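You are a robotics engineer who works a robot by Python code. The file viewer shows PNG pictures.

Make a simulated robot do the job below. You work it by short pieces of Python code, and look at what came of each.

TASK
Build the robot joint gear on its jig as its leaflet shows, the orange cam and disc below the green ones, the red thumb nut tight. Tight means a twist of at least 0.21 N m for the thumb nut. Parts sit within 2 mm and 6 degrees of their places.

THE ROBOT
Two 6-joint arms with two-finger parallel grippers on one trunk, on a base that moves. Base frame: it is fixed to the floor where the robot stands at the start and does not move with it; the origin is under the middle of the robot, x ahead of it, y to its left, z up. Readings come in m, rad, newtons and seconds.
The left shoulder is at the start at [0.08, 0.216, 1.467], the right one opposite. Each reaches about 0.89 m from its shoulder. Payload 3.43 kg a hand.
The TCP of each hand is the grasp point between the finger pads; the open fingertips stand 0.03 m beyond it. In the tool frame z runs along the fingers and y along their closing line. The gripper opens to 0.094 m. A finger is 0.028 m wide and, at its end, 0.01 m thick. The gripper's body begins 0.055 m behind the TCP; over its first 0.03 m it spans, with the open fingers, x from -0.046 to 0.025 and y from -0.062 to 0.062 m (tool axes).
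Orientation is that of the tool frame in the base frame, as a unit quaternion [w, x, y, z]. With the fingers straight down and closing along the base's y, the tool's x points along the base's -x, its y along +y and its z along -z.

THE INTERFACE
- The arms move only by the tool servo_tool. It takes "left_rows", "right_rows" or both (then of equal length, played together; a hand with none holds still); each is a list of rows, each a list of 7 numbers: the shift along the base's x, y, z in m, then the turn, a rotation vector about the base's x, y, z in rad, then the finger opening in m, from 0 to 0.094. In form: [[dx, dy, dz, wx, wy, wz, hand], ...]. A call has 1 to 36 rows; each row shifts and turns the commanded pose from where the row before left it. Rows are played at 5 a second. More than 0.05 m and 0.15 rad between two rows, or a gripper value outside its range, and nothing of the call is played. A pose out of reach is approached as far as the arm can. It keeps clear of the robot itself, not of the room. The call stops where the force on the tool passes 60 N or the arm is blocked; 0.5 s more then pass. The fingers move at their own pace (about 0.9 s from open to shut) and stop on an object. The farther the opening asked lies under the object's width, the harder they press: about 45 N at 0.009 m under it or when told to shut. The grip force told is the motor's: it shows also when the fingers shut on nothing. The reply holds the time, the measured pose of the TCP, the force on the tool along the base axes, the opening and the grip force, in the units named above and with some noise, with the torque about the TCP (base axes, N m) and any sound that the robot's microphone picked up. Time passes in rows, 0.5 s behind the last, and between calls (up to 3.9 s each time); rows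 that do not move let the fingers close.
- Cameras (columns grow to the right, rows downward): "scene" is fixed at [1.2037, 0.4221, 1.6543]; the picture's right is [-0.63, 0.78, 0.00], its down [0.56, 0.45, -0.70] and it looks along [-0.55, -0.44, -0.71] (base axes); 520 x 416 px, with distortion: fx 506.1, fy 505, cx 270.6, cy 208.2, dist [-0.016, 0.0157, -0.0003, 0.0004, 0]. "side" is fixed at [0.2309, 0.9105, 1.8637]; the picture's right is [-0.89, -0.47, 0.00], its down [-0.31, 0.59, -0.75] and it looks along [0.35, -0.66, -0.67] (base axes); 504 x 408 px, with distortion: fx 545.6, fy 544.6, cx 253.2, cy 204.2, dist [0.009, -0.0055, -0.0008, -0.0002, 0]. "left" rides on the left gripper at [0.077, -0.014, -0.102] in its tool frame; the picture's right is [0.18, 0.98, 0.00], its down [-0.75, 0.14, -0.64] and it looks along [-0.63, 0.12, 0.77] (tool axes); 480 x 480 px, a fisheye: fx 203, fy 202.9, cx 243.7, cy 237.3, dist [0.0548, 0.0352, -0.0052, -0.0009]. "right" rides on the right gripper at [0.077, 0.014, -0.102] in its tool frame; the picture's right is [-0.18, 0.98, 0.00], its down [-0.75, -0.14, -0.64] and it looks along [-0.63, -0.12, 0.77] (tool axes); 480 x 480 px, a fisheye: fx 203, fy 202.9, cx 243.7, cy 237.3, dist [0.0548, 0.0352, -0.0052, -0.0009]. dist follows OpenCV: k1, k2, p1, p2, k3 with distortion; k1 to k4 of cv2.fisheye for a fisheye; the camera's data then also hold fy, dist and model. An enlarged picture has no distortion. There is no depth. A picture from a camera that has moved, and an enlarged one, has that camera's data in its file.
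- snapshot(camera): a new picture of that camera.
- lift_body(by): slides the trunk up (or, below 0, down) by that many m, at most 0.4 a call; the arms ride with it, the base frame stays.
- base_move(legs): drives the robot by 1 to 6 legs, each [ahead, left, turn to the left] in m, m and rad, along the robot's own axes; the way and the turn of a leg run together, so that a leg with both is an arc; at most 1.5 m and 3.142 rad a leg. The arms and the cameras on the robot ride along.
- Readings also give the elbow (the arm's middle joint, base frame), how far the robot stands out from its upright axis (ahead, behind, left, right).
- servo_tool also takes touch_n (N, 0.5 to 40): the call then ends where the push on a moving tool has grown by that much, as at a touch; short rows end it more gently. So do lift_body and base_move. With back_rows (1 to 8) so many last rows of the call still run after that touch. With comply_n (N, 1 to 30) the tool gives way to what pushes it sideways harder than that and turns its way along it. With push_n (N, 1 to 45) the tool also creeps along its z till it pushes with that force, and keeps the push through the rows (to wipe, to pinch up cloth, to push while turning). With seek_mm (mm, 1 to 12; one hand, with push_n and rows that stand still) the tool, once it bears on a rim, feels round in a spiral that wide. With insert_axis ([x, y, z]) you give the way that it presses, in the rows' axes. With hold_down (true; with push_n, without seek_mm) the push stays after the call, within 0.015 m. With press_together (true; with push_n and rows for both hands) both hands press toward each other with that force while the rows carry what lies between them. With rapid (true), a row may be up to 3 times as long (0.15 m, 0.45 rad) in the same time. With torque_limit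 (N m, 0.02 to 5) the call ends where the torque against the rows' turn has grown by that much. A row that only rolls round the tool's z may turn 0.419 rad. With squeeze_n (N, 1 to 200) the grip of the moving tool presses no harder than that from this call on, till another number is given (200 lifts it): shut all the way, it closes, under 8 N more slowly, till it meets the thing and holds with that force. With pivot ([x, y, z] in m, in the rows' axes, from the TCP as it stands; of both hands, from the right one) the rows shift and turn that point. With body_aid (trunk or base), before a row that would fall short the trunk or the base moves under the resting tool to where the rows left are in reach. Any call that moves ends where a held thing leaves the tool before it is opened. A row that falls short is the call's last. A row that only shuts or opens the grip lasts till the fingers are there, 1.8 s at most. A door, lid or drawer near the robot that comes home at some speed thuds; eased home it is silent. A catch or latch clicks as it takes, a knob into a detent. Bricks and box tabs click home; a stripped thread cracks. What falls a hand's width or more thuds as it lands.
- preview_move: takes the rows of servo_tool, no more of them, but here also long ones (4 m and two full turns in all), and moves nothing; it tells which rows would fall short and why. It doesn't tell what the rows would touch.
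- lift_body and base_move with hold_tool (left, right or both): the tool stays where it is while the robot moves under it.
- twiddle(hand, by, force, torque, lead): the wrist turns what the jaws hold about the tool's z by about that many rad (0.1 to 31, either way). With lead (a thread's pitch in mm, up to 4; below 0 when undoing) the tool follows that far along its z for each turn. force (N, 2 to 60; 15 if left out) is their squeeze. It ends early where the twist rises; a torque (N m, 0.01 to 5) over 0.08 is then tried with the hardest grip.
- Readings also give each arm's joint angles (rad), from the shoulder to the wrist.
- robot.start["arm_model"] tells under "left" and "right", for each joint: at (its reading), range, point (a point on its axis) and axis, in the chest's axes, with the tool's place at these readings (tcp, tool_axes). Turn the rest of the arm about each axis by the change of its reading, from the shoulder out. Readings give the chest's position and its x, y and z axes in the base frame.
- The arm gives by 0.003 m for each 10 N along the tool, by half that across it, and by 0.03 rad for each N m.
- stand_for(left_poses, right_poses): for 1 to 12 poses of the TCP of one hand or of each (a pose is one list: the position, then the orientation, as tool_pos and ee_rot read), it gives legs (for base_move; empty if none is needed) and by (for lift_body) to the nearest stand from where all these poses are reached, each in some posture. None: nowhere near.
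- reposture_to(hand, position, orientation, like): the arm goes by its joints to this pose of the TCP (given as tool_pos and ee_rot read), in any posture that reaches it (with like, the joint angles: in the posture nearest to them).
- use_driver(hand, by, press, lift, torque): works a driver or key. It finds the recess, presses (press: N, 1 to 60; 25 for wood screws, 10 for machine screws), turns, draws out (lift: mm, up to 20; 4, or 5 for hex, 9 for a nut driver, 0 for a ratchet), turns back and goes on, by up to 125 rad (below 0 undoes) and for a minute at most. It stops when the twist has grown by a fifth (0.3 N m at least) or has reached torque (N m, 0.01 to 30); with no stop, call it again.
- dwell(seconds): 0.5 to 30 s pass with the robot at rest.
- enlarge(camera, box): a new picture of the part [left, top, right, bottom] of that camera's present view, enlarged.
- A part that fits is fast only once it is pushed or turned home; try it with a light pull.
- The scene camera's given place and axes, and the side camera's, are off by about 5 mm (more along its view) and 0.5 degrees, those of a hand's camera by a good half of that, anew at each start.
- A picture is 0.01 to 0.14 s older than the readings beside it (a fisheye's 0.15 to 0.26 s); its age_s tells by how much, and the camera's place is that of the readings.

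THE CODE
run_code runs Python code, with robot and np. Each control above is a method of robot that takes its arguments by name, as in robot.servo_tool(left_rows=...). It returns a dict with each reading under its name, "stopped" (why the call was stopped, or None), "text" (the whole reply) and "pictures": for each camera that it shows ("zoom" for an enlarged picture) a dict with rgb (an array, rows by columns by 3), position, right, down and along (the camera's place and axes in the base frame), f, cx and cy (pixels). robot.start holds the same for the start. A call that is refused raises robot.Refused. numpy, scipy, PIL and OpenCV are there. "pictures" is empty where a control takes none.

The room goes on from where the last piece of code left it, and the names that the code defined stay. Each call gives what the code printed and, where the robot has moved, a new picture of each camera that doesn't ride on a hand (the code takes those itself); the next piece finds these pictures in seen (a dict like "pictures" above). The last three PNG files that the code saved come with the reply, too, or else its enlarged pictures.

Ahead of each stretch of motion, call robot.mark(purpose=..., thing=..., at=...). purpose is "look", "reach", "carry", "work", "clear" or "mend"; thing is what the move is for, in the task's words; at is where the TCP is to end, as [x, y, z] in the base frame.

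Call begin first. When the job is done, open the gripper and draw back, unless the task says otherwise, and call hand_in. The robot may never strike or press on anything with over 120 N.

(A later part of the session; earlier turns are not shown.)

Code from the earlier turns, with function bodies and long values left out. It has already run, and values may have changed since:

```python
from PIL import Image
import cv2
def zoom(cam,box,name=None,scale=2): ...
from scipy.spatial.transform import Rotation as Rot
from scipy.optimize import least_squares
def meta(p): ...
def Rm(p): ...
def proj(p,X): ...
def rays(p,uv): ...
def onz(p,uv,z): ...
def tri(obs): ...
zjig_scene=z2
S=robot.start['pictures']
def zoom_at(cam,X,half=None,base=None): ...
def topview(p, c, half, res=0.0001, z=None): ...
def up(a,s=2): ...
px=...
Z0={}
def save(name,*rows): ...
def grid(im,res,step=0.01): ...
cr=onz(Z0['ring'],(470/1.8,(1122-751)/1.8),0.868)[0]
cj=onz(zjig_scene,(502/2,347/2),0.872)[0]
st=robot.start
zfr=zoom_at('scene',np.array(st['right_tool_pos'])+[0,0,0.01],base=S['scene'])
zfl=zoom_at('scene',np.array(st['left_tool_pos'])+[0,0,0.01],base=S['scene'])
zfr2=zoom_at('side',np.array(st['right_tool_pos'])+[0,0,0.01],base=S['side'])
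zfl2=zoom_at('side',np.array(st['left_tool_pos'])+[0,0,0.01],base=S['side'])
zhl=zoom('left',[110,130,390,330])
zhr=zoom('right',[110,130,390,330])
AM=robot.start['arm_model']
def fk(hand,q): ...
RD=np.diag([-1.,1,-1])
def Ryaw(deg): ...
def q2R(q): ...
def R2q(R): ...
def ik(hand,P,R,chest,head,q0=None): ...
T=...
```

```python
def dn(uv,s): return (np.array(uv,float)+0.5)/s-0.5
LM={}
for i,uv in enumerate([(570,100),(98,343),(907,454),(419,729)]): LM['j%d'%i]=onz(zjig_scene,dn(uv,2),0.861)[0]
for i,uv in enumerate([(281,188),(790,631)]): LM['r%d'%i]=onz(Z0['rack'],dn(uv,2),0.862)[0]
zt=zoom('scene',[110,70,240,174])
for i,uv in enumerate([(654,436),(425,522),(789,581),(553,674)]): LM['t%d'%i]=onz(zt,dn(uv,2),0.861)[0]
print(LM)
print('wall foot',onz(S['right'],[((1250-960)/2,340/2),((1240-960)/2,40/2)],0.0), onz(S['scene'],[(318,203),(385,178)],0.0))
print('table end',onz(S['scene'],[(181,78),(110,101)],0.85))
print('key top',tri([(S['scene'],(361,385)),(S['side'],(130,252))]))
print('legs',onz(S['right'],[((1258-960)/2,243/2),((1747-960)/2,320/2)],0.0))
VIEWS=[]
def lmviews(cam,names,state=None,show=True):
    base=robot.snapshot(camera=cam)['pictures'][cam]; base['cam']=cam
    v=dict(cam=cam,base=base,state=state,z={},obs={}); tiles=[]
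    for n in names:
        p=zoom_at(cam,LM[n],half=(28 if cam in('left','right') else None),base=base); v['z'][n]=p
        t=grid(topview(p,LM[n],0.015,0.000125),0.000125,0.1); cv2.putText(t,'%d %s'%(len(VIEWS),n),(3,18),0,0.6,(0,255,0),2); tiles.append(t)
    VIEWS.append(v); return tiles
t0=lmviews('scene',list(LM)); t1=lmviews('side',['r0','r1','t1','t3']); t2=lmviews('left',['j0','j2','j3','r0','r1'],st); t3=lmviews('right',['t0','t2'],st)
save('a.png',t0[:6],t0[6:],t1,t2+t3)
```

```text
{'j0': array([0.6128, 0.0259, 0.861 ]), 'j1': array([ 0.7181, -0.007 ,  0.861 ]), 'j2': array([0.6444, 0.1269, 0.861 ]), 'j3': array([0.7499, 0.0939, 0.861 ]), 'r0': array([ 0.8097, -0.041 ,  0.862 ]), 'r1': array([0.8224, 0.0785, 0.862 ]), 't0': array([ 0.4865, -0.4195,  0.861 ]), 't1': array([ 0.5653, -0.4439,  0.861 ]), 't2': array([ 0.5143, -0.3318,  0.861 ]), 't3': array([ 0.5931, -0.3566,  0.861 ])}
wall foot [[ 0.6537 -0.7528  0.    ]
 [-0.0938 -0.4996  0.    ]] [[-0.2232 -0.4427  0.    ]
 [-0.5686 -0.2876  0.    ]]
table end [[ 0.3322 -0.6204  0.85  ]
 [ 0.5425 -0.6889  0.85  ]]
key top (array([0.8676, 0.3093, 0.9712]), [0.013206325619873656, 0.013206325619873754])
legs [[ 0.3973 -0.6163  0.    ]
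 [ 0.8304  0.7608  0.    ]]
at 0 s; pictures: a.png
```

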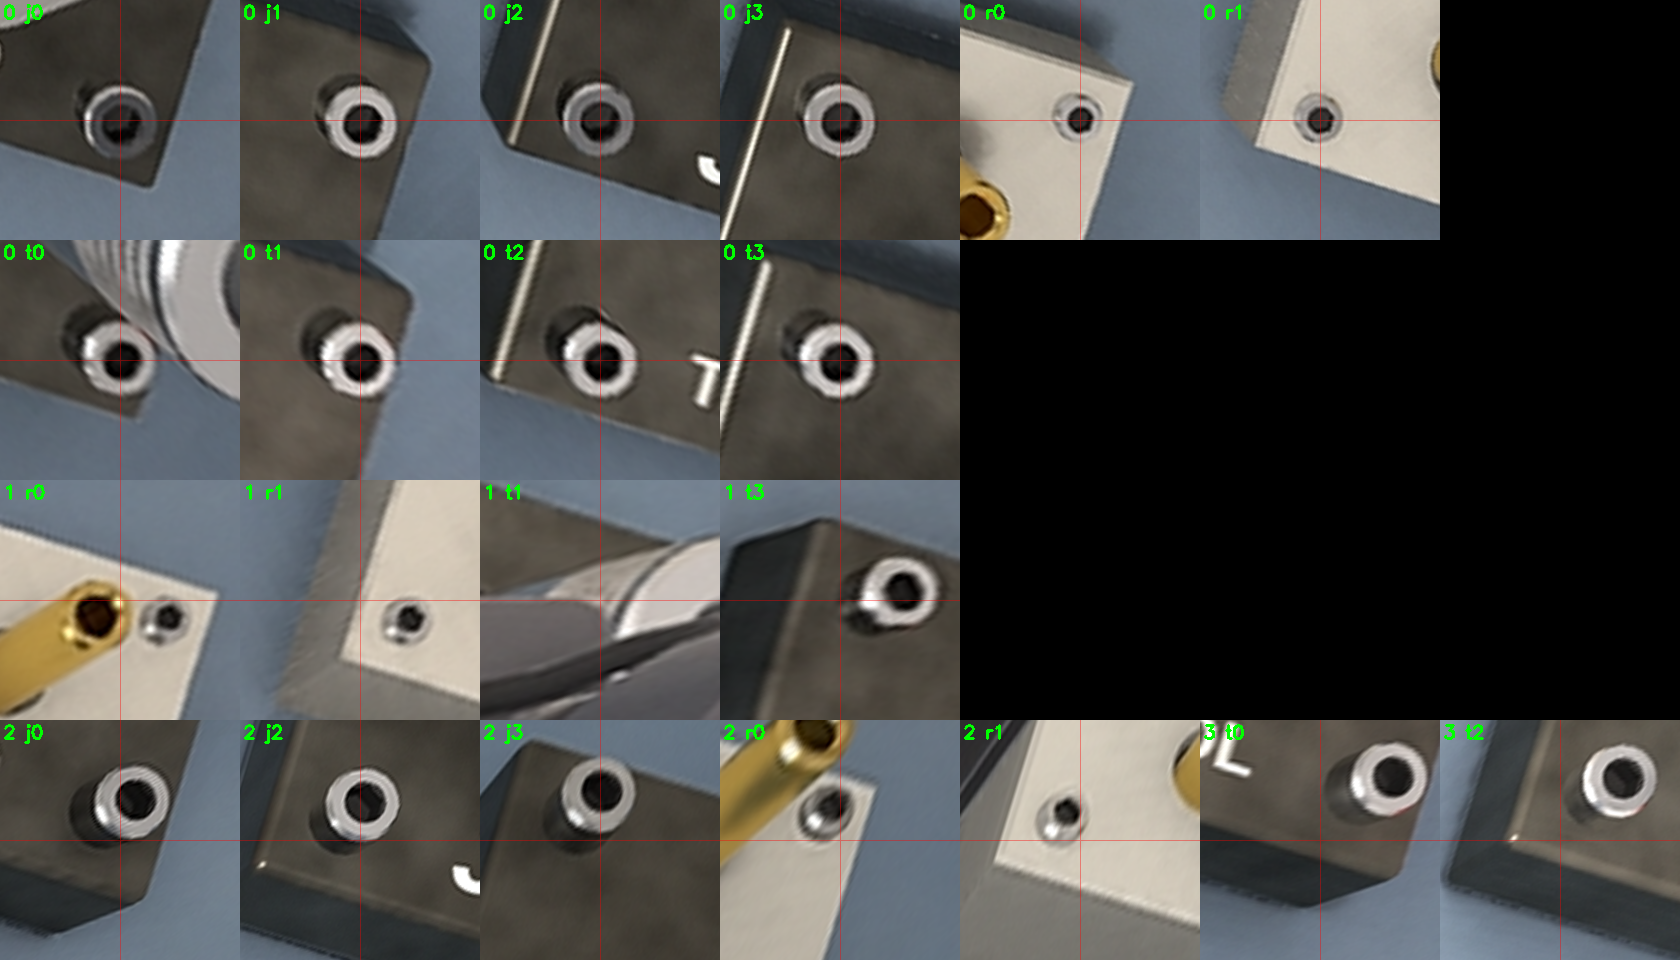

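```python
def find_dark(p,X,r,half=0.015,res=0.000125,maxoff=0.011):
    im=topview(p,X,half,res); g=cv2.cvtColor(im,cv2.COLOR_RGB2GRAY).astype(np.float32); n=g.shape[0]
    R=r/res; k=int(R*1.65)+1; yy,xx=np.mgrid[-k:k+1,-k:k+1]; rr=np.hypot(xx,yy)
    tpl=(rr>R).astype(np.float32); mask=(rr<R*1.6).astype(np.float32)
    sc=cv2.matchTemplate(g,tpl,cv2.TM_CCOEFF_NORMED,mask=mask); sc=np.nan_to_num(sc,nan=0,posinf=0,neginf=0)
    sd=cv2.matchTemplate(g,tpl,cv2.TM_CCOEFF,mask=mask)
    Y,Xg=np.mgrid[:sc.shape[0],:sc.shape[1]]; ok=(np.hypot(Y+k-n/2,Xg+k-n/2)*res<maxoff)&(sd>0.25*mask.sum()*15)
    sc=np.where(ok,sc,0); v,u=np.unravel_index(sc.argmax(),sc.shape); s=sc.max(); u+=k; v+=k
    Y,Xg=np.mgrid[:n,:n]
    for it in range(3):
        rr=np.hypot(Y-v,Xg-u); lo=np.percentile(g[rr<R*0.8],85); hi=np.percentile(g[(rr>R*1.2)&(rr<R*1.5)],30)
        w=np.clip((hi-g)/max(hi-lo,1)*2-0.5,0,1)*(rr<R*1.35)
        if w.sum()==0: break
        u=(w*Xg).sum()/w.sum(); v=(w*Y).sum()/w.sum()
    P=np.array([X[0]-(v-(n-1)/2)*res,X[1]-(u-(n-1)/2)*res,X[2]])
    return proj(p,P)[0],P,s
def detect(i,skip=(),thr=0.78,maxoff=0.011):
    v=VIEWS[i]; out=[]
    for n,p in v['z'].items():
        if n in skip or n[0] not in 'jrt' or not n[1].isdigit(): continue
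        uv,P,s=find_dark(p,LM[n],0.0016 if n[0]=='r' else 0.00235,maxoff=maxoff)
        if s>thr: v['obs'][n]=uv
        out.append('%s %s %.2f'%(n,((P-LM[n])[:2]*1000).round(2),s))
    print(i,v['cam'],'; '.join(out))
for i in range(4): detect(i)
lp=[list(P)+R2q(Ryaw(0)) for P in T.values()]
rp=[list(P)+R2q(Ryaw(0)) for P in [(0.448,-0.61,0.885),(0.448,-0.61,0.97),(0.678,0.057,0.93),(0.78,-0.173,0.885)]]
print(robot.stand_for(left_poses=lp,right_poses=rp))
chest=np.array([0.245,-0.055,1.4667]);head=-0.22
for k,P in T.items():
    q,e,el=ik('left',P,Ryaw(0),chest,head); print('  ',k,q.round(2),round(e,4),el)
for k,P in dict(nut=(0.448,-0.61,0.885),nutup=(0.448,-0.61,0.98),jig=(0.678,0.057,0.93),cover=(0.78,-0.173,0.885)).items():
    q,e,el=ik('right',P,Ryaw(0),chest,head); print('  R',k,q.round(2),round(e,4),el)
```

```text
0 scene j0 [-0.63 -0.19] 0.85; j1 [-0.54 -0.36] 0.93; j2 [-0.26 -0.06] 0.89; j3 [-0.33 -0.21] 0.91; r0 [-0.02 -0.07] 0.94; r1 [-0.06 -0.08] 0.93; t0 [-0.11 -0.28] 0.93; t1 [-0.35 -0.25] 0.93; t2 [-0.32 -0.36] 0.94; t3 [-0.37  0.08] 0.93
1 side r0 [-2.23 -6.13] 0.91; r1 [-2.42 -6.28] 0.91; t1 [ 7.33 -1.85] 0.52; t3 [ 1.   -7.97] 0.92
2 left j0 [ 5.01 -1.97] 0.91; j2 [ 4.68 -0.66] 0.90; j3 [ 6.06 -0.23] 0.90; r0 [4.26 0.81] 0.81; r1 [3.47 1.58] 0.91
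3 right t0 [ 7.83 -9.15] 0.55; t2 [ 7.67 -7.92] 0.90
{'stopped': None, 'text': 'legs: None\nby: None', 'legs': None, 'by': None, 'pictures': {}}
   jig [-0.04 -0.1   0.    1.81  0.   -1.71  0.26] 0.0 [0.3688 0.1382 1.1026]
   jigup [-0.04 -0.07  0.    2.05  0.   -1.98  0.26] 0.0 [0.3819 0.1348 1.1028]
   ocam [ 0.29 -0.14  0.    1.77  0.   -1.63 -0.07] 0.0 [0.3576 0.1371 1.1028]
   gcam [-0.4  -0.27  0.    1.89  0.   -1.61  0.62] 0.0 [0.3192 0.1744 1.108 ]
   gcamup [-0.4  -0.27  0.    2.1   0.   -1.84  0.62] 0.0 [0.3214 0.1728 1.1075]
   odisc [ 0.22  0.57  0.    0.8   0.   -1.38 -0.  ] 0.0 [0.5975 0.1388 1.1825]
   gdisc [ 0.54 -0.02  0.    1.64  0.   -1.63 -0.32] 0.0 [0.3997 0.1477 1.1039]
   ring [ 0.77  0.16  0.    1.45 -0.   -1.61 -0.55] 0.0 [0.4487 0.1866 1.1146]
   ringup [ 0.77  0.16  0.    1.68 -0.   -1.84 -0.55] 0.0 [0.4512 0.1881 1.1153]
   cover [-0.43  0.49  0.    0.96  0.   -1.45  0.65] 0.0 [0.5323 0.0148 1.165 ]
   sl [-0.12  0.32  0.    1.24  0.   -1.56  0.34] 0.0 [0.5114 0.0871 1.1351]
  R nut [ 0.87  0.04  0.    1.6  -0.   -1.64 -1.09] 0.0 [ 0.2992 -0.3275  1.1061]
  R nutup [ 0.87  0.06  0.    1.87 -0.   -1.93 -1.09] 0.0 [ 0.3035 -0.3355  1.1075]
  R jig [-0.92  0.51  0.    1.07  0.   -1.58  0.7 ] 0.0 [ 0.435  -0.1482  1.1683]
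  R cover [-0.43  0.5   0.    0.95  0.   -1.45  0.21] 0.0 [ 0.4766 -0.2391  1.1662]
at 0 s; pictures: scene, side
```

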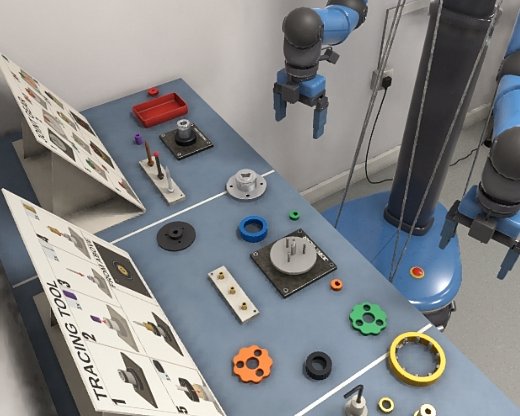

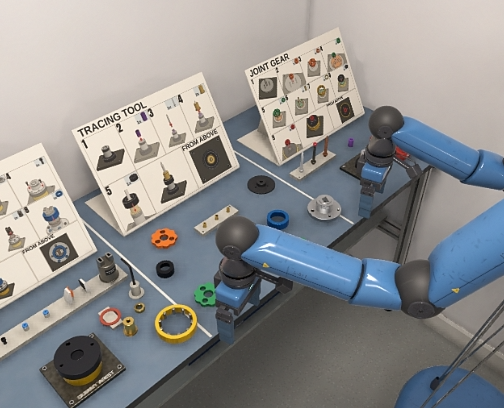

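```python
def pose(P,y=0): return [float(a) for a in list(P)+R2q(Ryaw(y))]
for nm in [['odisc'],['odisc','jig'],['odisc','jig','ring','gcam'],['odisc','jigup'],list(T)]:
    print(nm,robot.stand_for(left_poses=[pose(T[k]) for k in nm])['text'])
print(robot.stand_for(right_poses=rp)['text'])
print(robot.stand_for(left_poses=[pose(T[k]) for k in ['odisc','jig','ring','gcam','sl']],right_poses=rp)['text'])
za=zoom('side',[280,150,504,408],'a.png')
zb=zoom('scene',[290,0,520,340],'b.png')
print(onz(S['scene'],[(335,240),(391,283)],0.2), onz(S['right'],[((1388-960)/2,68/2),((1551-960)/2,82/2)],0.2))
print(tri([(S['scene'],(391,283)),(S['right'],((1551-960)/2,82/2))]))
```

```text
['odisc'] legs: [[0.375, 0.0, 0.0]]
by: -0.1
['odisc', 'jig'] legs: [[0.3, -0.075, 0.0], [0.0, 0.0, -0.262]]
by: -0.1
['odisc', 'jig', 'ring', 'gcam'] legs: [[0.3, -0.075, 0.0], [0.0, 0.0, -0.262]]
by: -0.1
['odisc', 'jigup'] legs: [[0.375, -0.075, 0.0], [0.0, 0.0, -0.262]]
by: 0.0
['jig', 'jigup', 'ocam', 'gcam', 'gcamup', 'odisc', 'gdisc', 'ring', 'ringup', 'cover', 'sl'] legs: [[0.3, -0.075, 0.0], [0.0, 0.0, -0.262]]
by: 0.0
legs: [[0.3, 0.0, 0.0]]
by: 0.0
legs: [[0.3, 0.0, 0.0], [0.0, 0.0, -0.262]]
by: 0.0
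[[ 0.0721 -0.1736  0.2   ]
 [ 0.1157  0.0913  0.2   ]] [[ 0.1329 -0.1675  0.2   ]
 [ 0.2075  0.1261  0.2   ]]
(array([0.2188, 0.1083, 0.3204]), [0.015595556398436563, 0.015595556398436518])
at 0 s; pictures: scene, side, a.png, b.png
```

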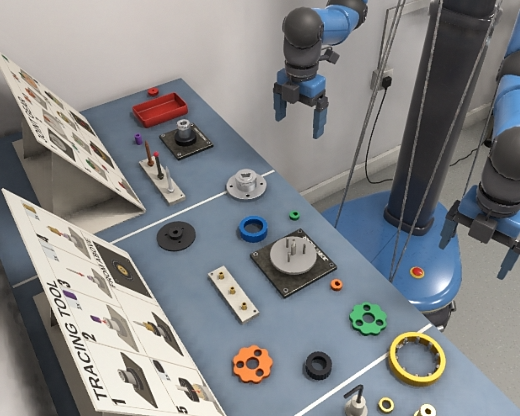

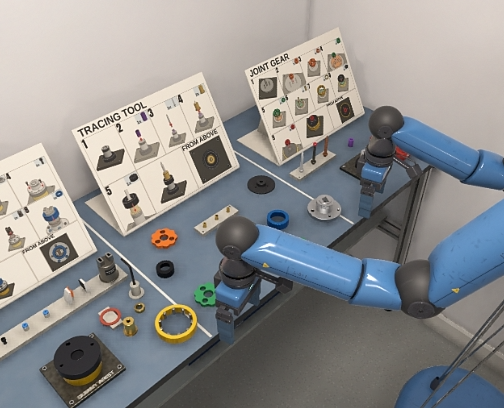

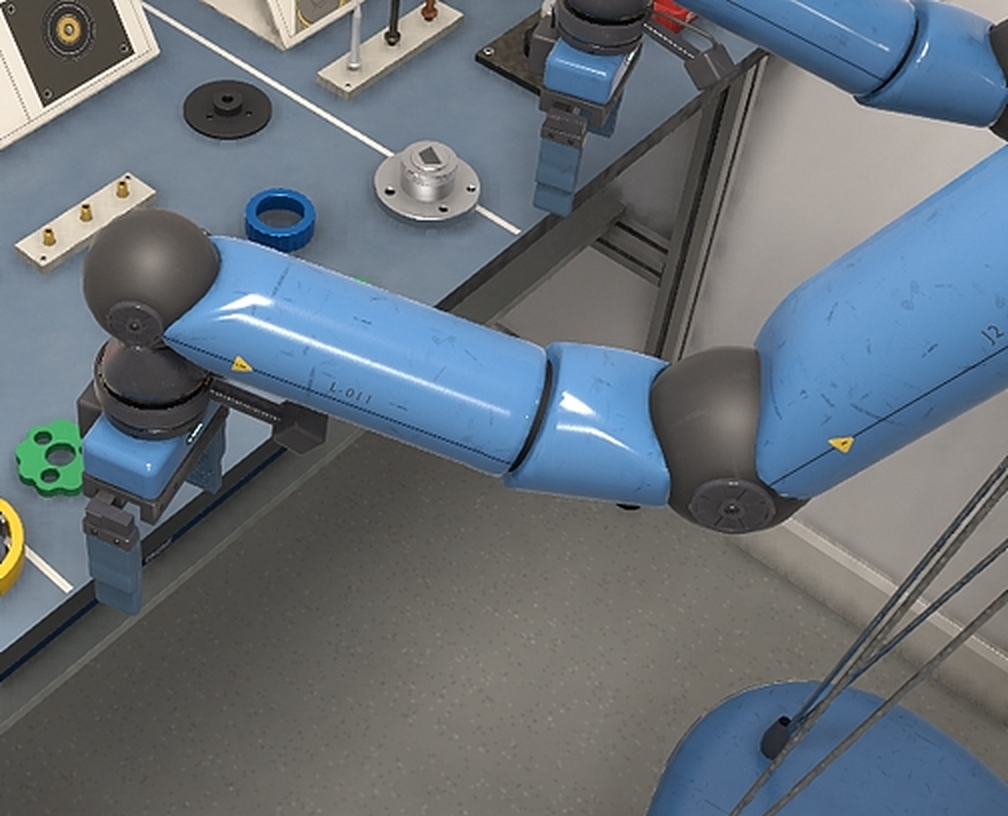

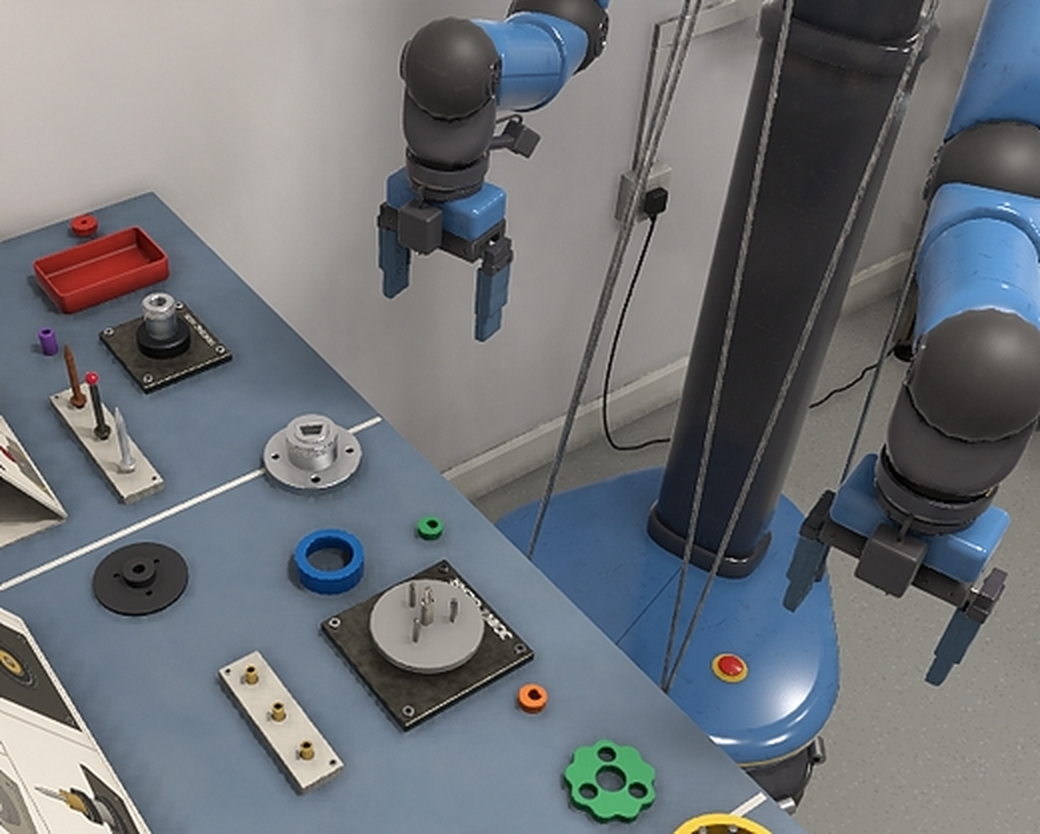

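```python
robot.mark(purpose='reach',thing='orange cam',at=[0.676,0.16,0.96])
st=robot.base_move(legs=[[0.28,-0.015,-0.25]])
print(st['text'])
for h in('left','right'):
    p=robot.snapshot(camera=h)['pictures'][h]
    R=q2R(st[h+'_ee_rot']); print(h,R.T@(p['position']-st[h+'_tool_pos']),(R.T@Rm(p)).T)
    globals()['pic_'+h]=p
save('a.png',[up(pic_left['rgb'],1.5),up(pic_right['rgb'],1.5)])
```

```text
clock: 3.6
left_tool_pos: [0.8999, 0.1482, 0.9989]
left_ee_rot: [-0.001, 0.122, 0.993, 0.0]
left_contact_force: [-0.2, -0.5, 0.2]
left_ft_torque: [0.01, 0.03, 0.01]
left_finger_gap: 0.094
left_finger_force: 0.0
left_joint angles: [0.262, 0.428, 0.0, 1.422, 0.0, -1.85, -0.262]
left_elbow: [0.5861, 0.1464, 1.1503]
right_tool_pos: [0.6763, -0.2683, 0.9986]
right_ee_rot: [-0.001, 0.123, 0.992, 0.0]
right_contact_force: [0.8, -0.6, -0.4]
right_ft_torque: [0.0, 0.01, 0.02]
right_finger_gap: 0.0942
right_finger_force: 0.1
right_joint angles: [-0.269, 0.103, 0.0, 1.883, 0.0, -1.986, 0.269]
right_elbow: [0.3661, -0.2741, 1.1089]
trunk travel left (down, up): [-0.799, 0.041]
robot x, y, heading: [0.2736, -0.0458, -0.246]
stands out: [0.61, 0.402, 0.407, 0.335]
chest position: [0.2715, -0.0496, 1.4665]
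chest axes: [[0.9698, -0.2439, -0.0011], [0.2439, 0.9698, 0.0], [0.001, -0.0002, 1.0]]
left [ 0.0766 -0.0125 -0.1034] [[ 0.1832  0.9831 -0.0001]
 [-0.754   0.1405 -0.6417]
 [-0.6308  0.1176  0.767 ]]
right [ 0.0768  0.014  -0.1025] [[-0.1822  0.9833 -0.0011]
 [-0.7525 -0.1401 -0.6436]
 [-0.633  -0.1164  0.7654]]
at 4 s; pictures: scene, side, a.png
```

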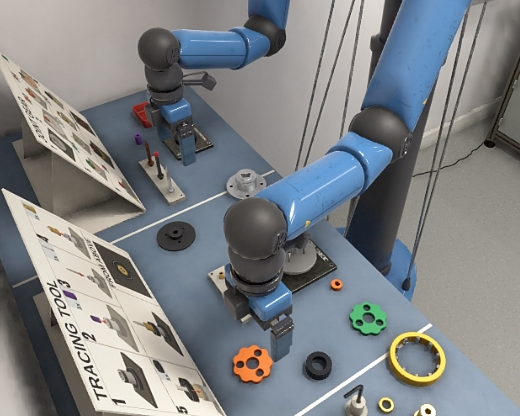

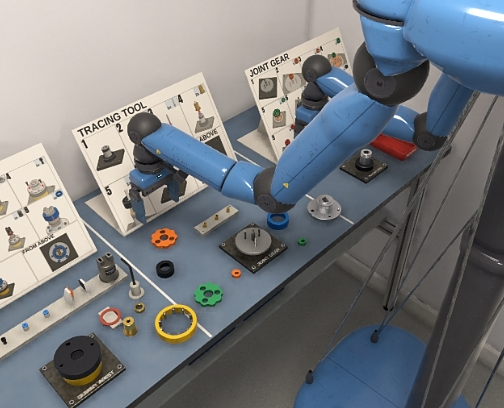

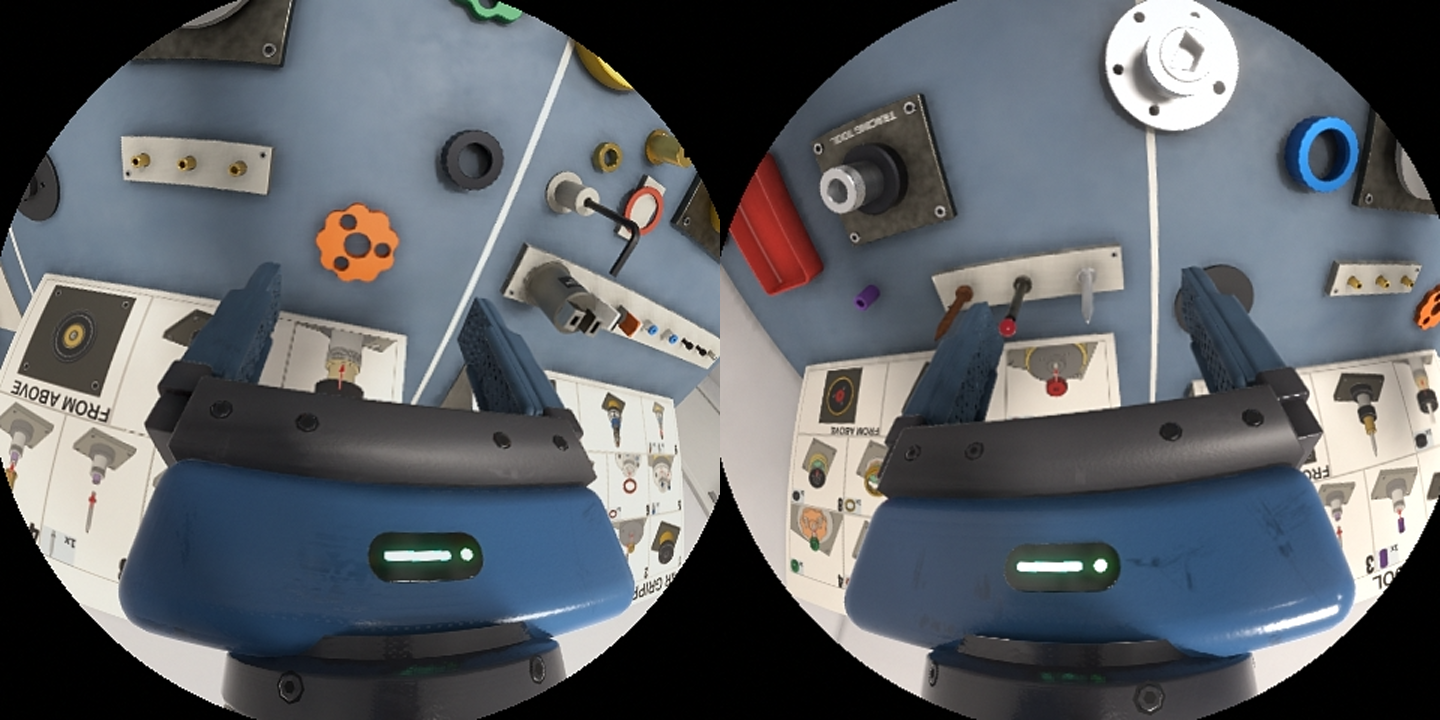

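```python
def fkw(s,h):
    p,R,_=fk(h,s[h+'_joint angles']); C=np.array(s['chest axes']).T
    u,_,vt=np.linalg.svd(C@R)
    return C@p+np.array(s['chest position']),u@vt
def cmp(s,hs=('left','right')):
    for h in hs:
        p=robot.snapshot(camera=h)['pictures'][h]; P,R=fkw(s,h)
        print(h,s['clock'],'fk',P,'read-fk',((np.array(s[h+'_tool_pos'])-P)*1000).round(1),'cam',(R.T@(p['position']-P)*1000).round(1),p['along'],s[h+'_ee_rot'],s[h+'_joint angles'],s['chest position'])
cmp(st)
for i in range(3):
    st=robot.dwell(seconds=0.5); cmp(st)
t1=lmviews('side',list(LM)); t2=lmviews('left',['j3','r0','r1'],st); t3=lmviews('right',['t0','t1','t2','t3','j1','r0'],st)
save('a.png',t1[:6],t1[6:]+t2,t3)
for i in (4,5,6): detect(i)
zjig_side=zoom_at('side',[0.678,0.05,0.88]); save('b.png',up(zjig_side['rgb']))
Z1={k:zoom_at('side',onz(S['scene'],v,0.858)[0]+[0,-0.006,0]) for k,v in px.items()}
```

```text
left 3.6 fk [0.9005 0.1479 0.9988] read-fk [-0.6  0.3  0.1] cam [  77.1  -12.4 -103.6] [ 0.639  -0.0384 -0.7683] [-0.001, 0.122, 0.993, 0.0] [0.262, 0.428, 0.0, 1.422, 0.0, -1.85, -0.262] [0.2715, -0.0496, 1.4665]
right 3.6 fk [ 0.6753 -0.2696  0.9989] read-fk [ 1.   1.3 -0.3] cam [  76.1   15.5 -102.3] [ 0.5838 -0.2673 -0.7666] [-0.001, 0.123, 0.992, 0.0] [-0.269, 0.103, 0.0, 1.883, 0.0, -1.986, 0.269] [0.2715, -0.0496, 1.4665]
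left 4.1 fk [0.8991 0.1478 1.0004] read-fk [ 0.2 -0.8 -0.2] cam [  78.1  -14.  -100.8] [ 0.6406 -0.0388 -0.7669] [0.0, 0.122, 0.993, 0.0] [0.262, 0.428, 0.0, 1.422, 0.0, -1.85, -0.262] [0.2698, -0.0496, 1.4677]
right 4.1 fk [ 0.6739 -0.2696  1.0004] read-fk [ 0.4  0.5 -0.9] cam [  76.5   15.1 -101.2] [ 0.5839 -0.2681 -0.7663] [0.0, 0.123, 0.992, -0.001] [-0.269, 0.103, 0.0, 1.883, 0.0, -1.986, 0.269] [0.2698, -0.0496, 1.4677]
left 4.6 fk [0.8989 0.1479 1.0007] read-fk [ 0.2 -0.9 -0.4] cam [  78.1  -14.1 -100.7] [ 0.6407 -0.0389 -0.7668] [0.0, 0.122, 0.993, 0.0] [0.262, 0.428, 0.0, 1.422, 0.0, -1.85, -0.262] [0.2695, -0.0495, 1.4678]
right 4.6 fk [ 0.6737 -0.2695  1.0007] read-fk [ 0.4  0.4 -1.1] cam [  76.6   15.1 -101.1] [ 0.584  -0.2682 -0.7662] [0.0, 0.123, 0.992, -0.001] [-0.269, 0.103, 0.0, 1.883, 0.0, -1.986, 0.269] [0.2695, -0.0495, 1.4678]
left 5.1 fk [0.899  0.1478 1.0006] read-fk [ 0.2 -0.8 -0.3] cam [  78.2  -14.  -100.7] [ 0.6406 -0.0388 -0.7669] [0.0, 0.122, 0.993, 0.0] [0.262, 0.428, 0.0, 1.422, 0.0, -1.85, -0.262] [0.2697, -0.0496, 1.4678]
right 5.1 fk [ 0.6739 -0.2696  1.0006] read-fk [ 0.3  0.5 -1.1] cam [  76.6   15.2 -101. ] [ 0.5839 -0.2682 -0.7662] [0.0, 0.123, 0.992, -0.001] [-0.269, 0.103, 0.0, 1.883, 0.0, -1.986, 0.269] [0.2697, -0.0496, 1.4678]
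4 side j0 [ 1.17 -8.  ] 0.93; j1 [ 0.28 -7.57] 0.93; j2 [ 1.17 -7.84] 0.92; j3 [ 0.16 -7.54] 0.93; r0 [-2.22 -6.14] 0.91; r1 [-2.4  -6.31] 0.92; t0 [ 1.86 -8.72] 0.92; t1 [ 7.6  -2.54] 0.37; t2 [ 1.77 -8.46] 0.92; t3 [ 1.01 -7.99] 0.92
5 left j3 [ 1.85 -1.19] 0.85; r0 [ 3.   -1.31] 0.92; r1 [ 1.63 -0.74] 0.91
6 right t0 [ 4.1  -9.18] 0.92; t1 [ 5.05 -9.69] 0.89; t2 [ 4.58 -7.31] 0.87; t3 [ 5.44 -7.48] 0.86; j1 [ 6.   -2.61] 0.91; r0 [ 4.73 -5.28] 0.93
at 5 s; pictures: scene, side, a.png, b.png
```

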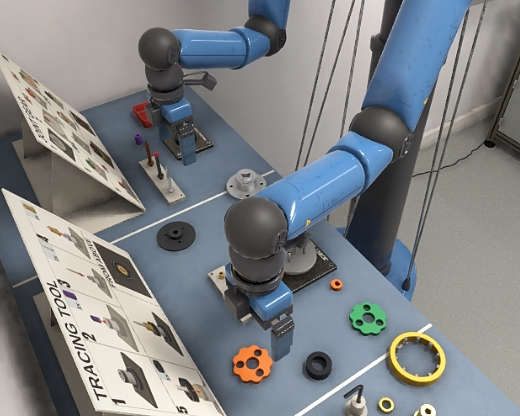

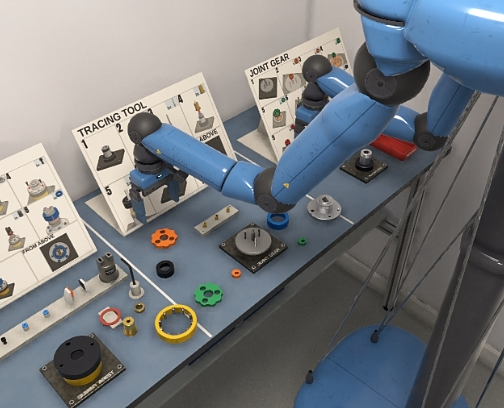

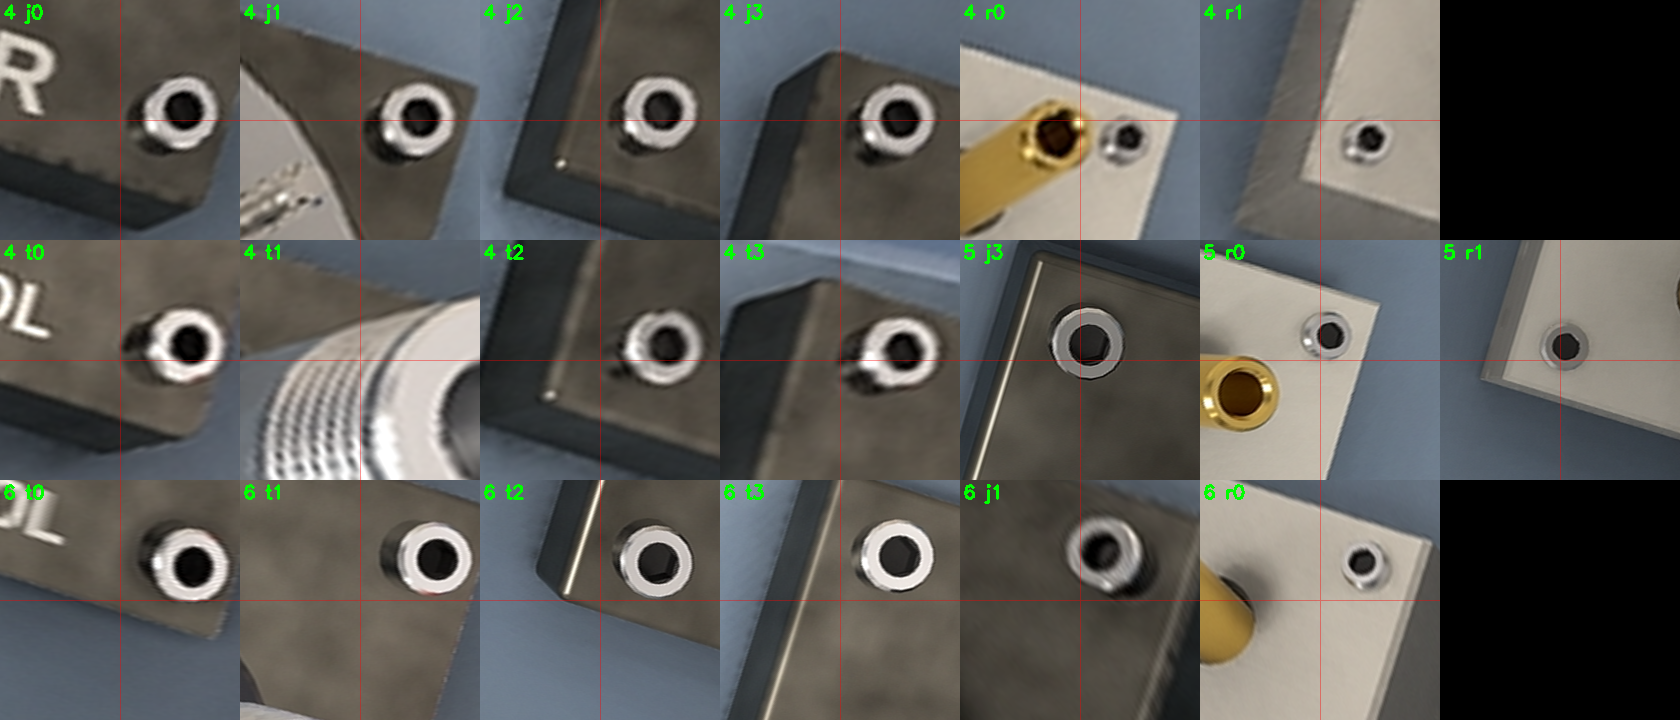

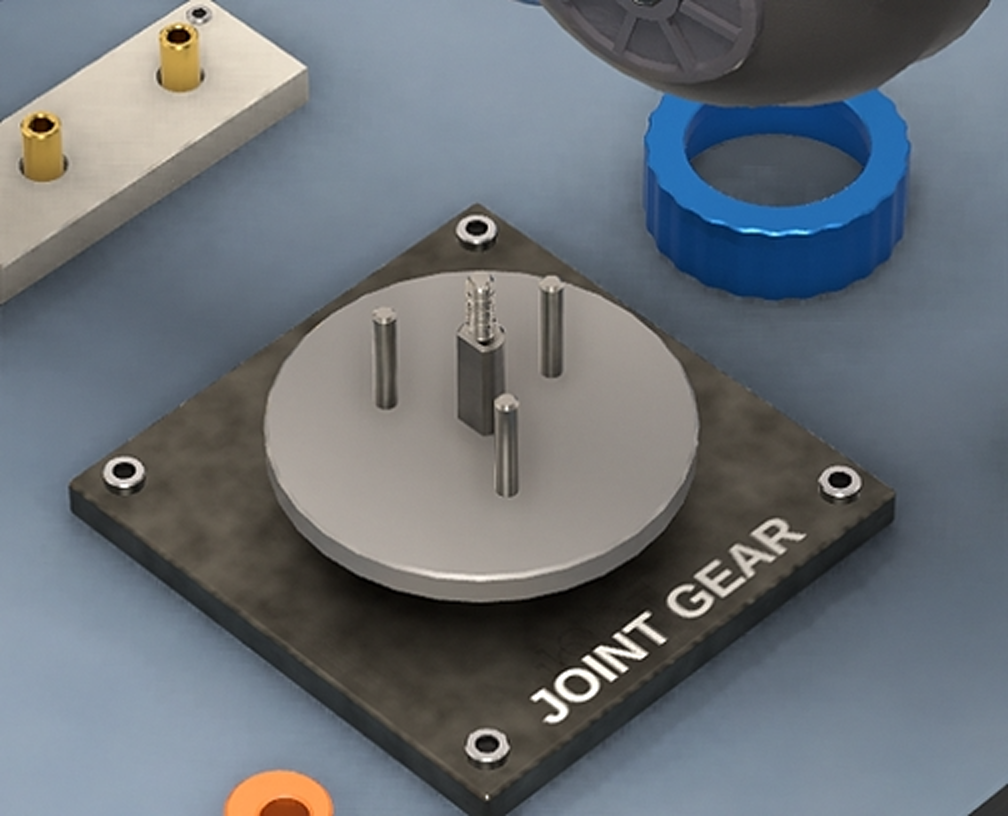

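```python
NOM={'left':(np.array([0.077,-0.014,-0.102]),np.array([[0.1835,0.983,0],[-0.7533,0.1406,-0.6425],[-0.6316,0.1179,0.7663]]).T),
     'right':(np.array([0.077,0.014,-0.102]),np.array([[-0.1835,0.983,0],[-0.7533,-0.1406,-0.6425],[-0.6316,-0.1179,0.7663]]).T)}
CAL={k:np.zeros(6) for k in('scene','side','left','right')}
def campose(cam,state,cal=None,dv=None):
    c=(cal or CAL)[cam]
    if cam in NOM:
        P,R=fkw(state,cam)
        if dv is not None: P=P+dv[:3]; R=Rot.from_rotvec(dv[3:]).as_matrix()@R
        return P+R@(NOM[cam][0]+c[:3]), R@Rot.from_rotvec(c[3:]).as_matrix()@NOM[cam][1]
    return S[cam]['position']+c[:3], Rot.from_rotvec(c[3:]).as_matrix()@Rm(S[cam])
def setpose(p,pos,R):
    q=dict(p); q['position']=pos; q['right'],q['down'],q['along']=R.T; return q
def cal(p,state=None,dv=None): return setpose(p,*campose(p['cam'],state if state is not None else p.get('state'),dv=dv))
FZ={}; rows=[]
for h in('left','right'):
    P,R=fkw(st,h); row=[]
    for sy in(-1,1):
        p=zoom_at(h,P+R@[0,sy*0.047,0.027],half=36); FZ[h,sy]=p; q=cal(p,st)
        im=up(p['rgb'],2).astype(float); im=np.clip(im*1.5,0,255).astype(np.uint8)
        for sx in(-1,1):
            u,v=(proj(q,P+R@[sx*0.014,sy*0.047,0.03])[0]+0.5)*2-0.5; cv2.circle(im,(int(u),int(v)),3,(255,0,0),-1)
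        row.append(im)
    rows.append(row)
save('a.png',*rows)
st_f=st
```

```text
at 5 s; pictures: a.png
```

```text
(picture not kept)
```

```python
FOBS=[]  # (picture, state, hand, sx, sy, uv)
for (h,sy),(a,b) in {('left',-1):((603,230),(605,636)),('left',1):((651,225),(482,585)),('right',-1):((442,294),(602,650)),('right',1):((473,275),(461,680))}.items():
    FOBS+= [(FZ[h,sy],st_f,h,1,sy,dn(a,2)),(FZ[h,sy],st_f,h,-1,sy,dn(b,2))]
s0=robot.start
FOBS+=[(zfr,s0,'right',-1,-1,dn((277,476),1.8)),(zfr,s0,'right',1,-1,dn((358,420),1.8)),(zfl,s0,'left',-1,-1,dn((125,443),1.8)),(zfr2,s0,'right',1,-1,dn((563,396),1.8)),(zfl2,s0,'left',1,-1,dn((675,347),1.8))]
FG=np.array([0.014,0.048,0.03])
def camray(p,uv): return Rm(p).T@rays(p,uv)[0]
def bundle(verbose=True):
    global FG
    cams=list(CAL); names=sorted({n for v in VIEWS for n in v['obs']}); hv=[i for i,v in enumerate(VIEWS) if v['cam'] in NOM and v['obs']]
    FK={i:fkw(VIEWS[i]['state'],VIEWS[i]['cam']) for i in hv}
    OB={i:([names.index(n) for n in v['obs']],np.array([camray(v['z'][n],uv) for n,uv in v['obs'].items()])) for i,v in enumerate(VIEWS) if v['obs']}
    FO=[(p['cam'],fkw(s,h),sx,sy,camray(p,uv)) for p,s,h,sx,sy,uv in FOBS]
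    x0=np.r_[np.concatenate([CAL[c] for c in cams]),FG,np.concatenate([LM[n] for n in names]),np.concatenate([VIEWS[i].get('dv',np.zeros(6)) for i in hv])]
    def un(x):
        return {c:x[6*i:6*i+6] for i,c in enumerate(cams)},x[24:27],x[27:27+3*len(names)].reshape(-1,3),dict(zip(hv,x[27+3*len(names):].reshape(-1,6)))
    RS={c:Rm(S[c]) for c in('scene','side')}
    def res(x,rep=False):
        C,fg,L,DV=un(x); out=[]; RC={c:Rot.from_rotvec(C[c][3:]).as_matrix() for c in cams}
        def cp(c,PR=None,dv=None):
            if c in NOM:
                P,R=PR
                if dv is not None: P=P+dv[:3]; R=Rot.from_rotvec(dv[3:]).as_matrix()@R
                return P+R@(NOM[c][0]+C[c][:3]),R@RC[c]@NOM[c][1]
            return S[c]['position']+C[c][:3],RC[c]@RS[c]
        for i,(ix,d) in OB.items():
            c=VIEWS[i]['cam']; o,R=cp(c,FK.get(i),DV.get(i)); e=np.cross((L[ix]-o)@R,d)
            out.append(e.ravel()/0.00012)
            if rep: print(i,c,(np.linalg.norm(e,axis=1)*1000).round(2),(DV[i]*1000).round(2) if i in DV else '')
        ee=[]
        for c,PR,sx,sy,d in FO:
            o,R=cp(c,PR); e=np.cross((PR[0]+PR[1]@(fg*[sx,sy,1])-o)@R,d); out.append(e/(0.00015 if c in NOM else 0.0005)); ee.append(np.linalg.norm(e)*1000)
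        if rep: print('fingers',np.round(ee,2))
        for c in cams: out.append(C[c]/(np.r_[[0.003]*3,[0.008]*3] if c in NOM else np.r_[[0.007]*3,[0.009]*3]))
        out.append((fg-[0.014,0.048,0.03])/[0.001,0.001,0.0005])
        for i in hv: out.append(DV[i]/np.r_[[0.0003]*3,[0.0006]*3])
        for g in 'jrt':
            z=np.array([L[k,2] for k,n in enumerate(names) if n[0]==g and n[1].isdigit()]); out.append((z-z.mean())/0.00005)
        return np.concatenate(out)
    s=least_squares(res,x0,x_scale=0.001,loss='soft_l1',f_scale=2)
    C,FG,L,DV=un(s.x); CAL.update(C); LM.update(dict(zip(names,L)))
    for i in hv: VIEWS[i]['dv']=DV[i]
    sd=np.sqrt(np.diag(np.linalg.inv(s.jac.T@s.jac))); Cs,_,Ls,_=un(sd)
    if verbose:
        res(s.x,True)
        for c in cams: print(c,(C[c]*1000).round(2),'+-',(Cs[c]*1000).round(2))
        print('FG',FG)
        for k,n in enumerate(names): print(n,(L[k]*1000).round(2),(Ls[k]*1000).round(2))
    print('cost',s.cost,'jig',np.mean([LM['j%d'%i] for i in range(4)],0)*1000)
for k in NOM:
    u,_,vt=np.linalg.svd(NOM[k][1]); NOM[k]=(NOM[k][0],u@vt)
bundle()
```

```text
0 scene [0.02 0.05 0.07 0.01 0.02 0.04 0.06 0.02 0.06 0.05] 
1 side [0.03 0.03 0.05] 
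2 left [0.06 0.06 0.06 0.04 0.04] [ 0.13 -0.08  0.11 -0.32  0.04  0.16]
3 right [0.03] [ 0.09 -0.11  0.17 -0.21 -0.1   0.05]
4 side [0.07 0.08 0.05 0.02 0.02 0.02 0.06 0.02 0.06] 
5 left [0.03 0.07 0.02] [ 0.02  0.16 -0.26  0.27 -0.09 -0.16]
6 right [0.08 0.02 0.03 0.08 0.06 0.04] [-0.2   0.09 -0.11  0.33 -0.01 -0.28]
fingers [0.06 0.06 0.15 0.19 0.11 0.08 0.07 0.21 0.59 0.41 0.31 0.12 0.24]
scene [ 1.35 -1.73  1.71 -3.91 -4.34  1.52] +- [1.35 1.   1.48 1.12 1.39 0.81]
side [-3.12  4.78  2.77  0.38 -5.78  0.25] +- [1.49 0.92 1.74 1.03 1.22 0.68]
left [-3.47 -4.47  1.44  1.8   0.71  8.47] +- [0.3  0.23 0.62 1.15 1.31 0.81]
right [-0.39 -0.08  2.63 -0.85 -1.08 -0.02] +- [0.39 0.22 0.61 1.19 1.98 0.88]
FG [0.0138 0.0477 0.0299]
j0 [618.09  20.31 862.38] [0.23 0.24 0.61]
j1 [723.1  -12.93 862.38] [0.28 0.26 0.61]
j2 [649.99 121.51 862.37] [0.24 0.22 0.61]
j3 [755.1   88.35 862.39] [0.3  0.23 0.61]
r0 [814.06 -47.84 861.5 ] [0.32 0.29 0.65]
r1 [826.65  72.12 861.49] [0.34 0.25 0.65]
t0 [ 492.   -426.18  862.45] [0.37 0.42 0.66]
t1 [ 570.39 -451.    862.45] [0.35 0.45 0.66]
t2 [ 519.75 -338.24  862.45] [0.32 0.33 0.66]
t3 [ 598.15 -363.03  862.46] [0.32 0.35 0.66]
cost 12.751253316545405 jig [686.57    54.3127 862.3813]
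at 5 s; pictures: none, as the robot has not moved
```

```python
zjig_scene['cam']='scene'
def ang(v): return np.degrees(np.arctan2(v[1],v[0]))
def uv2(a): return np.array([np.cos(np.radians(a)),np.sin(np.radians(a))])
def jigmeas():
    A,B=cal(zjig_scene),cal(zjig_side); c=np.mean([LM['j%d'%i] for i in range(4)],0)
    for n,a,b in [('p12',(456,324),(385,312)),('p132',(620,238),(507,399)),('p252',(439,172),(551,281)),('stud',(507,189),(481,278)),('plat',(502,341),(482,418)),('flatcorner',(530,340),(486,436)),('flatc2',(496,357),(457,418)),('flattop',(499,268),(457,336))]:
        X,e=tri([(A,dn(a,2)),(B,dn(b,2))]); d=X-c; print(n,(X*1000).round(1),round(e[0]*1000,2),'r %.1f a %.1f'%(np.hypot(*d[:2])*1000,ang(d)))
    print('plate angle',ang(LM['j1']-LM['j0']+LM['j3']-LM['j2']),ang(LM['j2']-LM['j0']+LM['j3']-LM['j1']))
jigmeas()
from matplotlib.path import Path as MPath
```

```text
p12 [706.8  58.6 905.9] 0.17 r 20.7 a 12.1
p132 [672.2  69.6 905.9] 0.14 r 21.0 a 133.1
p252 [680.2  34.3 905.9] 0.15 r 21.0 a -107.8
stud [686.4  54.1 921.1] 0.15 r 0.3 a -137.9
plat [686.6  54.3 879.2] 0.37 r 0.1 a -14.9
flatcorner [683.4  58.4 879.3] 0.18 r 5.2 a 127.9
flatc2 [691.1  56.5 879.8] 0.17 r 5.0 a 26.3
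flattop [690.8  56.4 904.4] 0.44 r 4.7 a 25.9
plate angle -17.535629912311038 72.48661328116684
Traceback (most recent call last):
  File "code17", line 11, in <module>
    from matplotlib.path import Path as MPath
ModuleNotFoundError: No module named 'matplotlib'
at 5 s; pictures: none, as the robot has not moved
```

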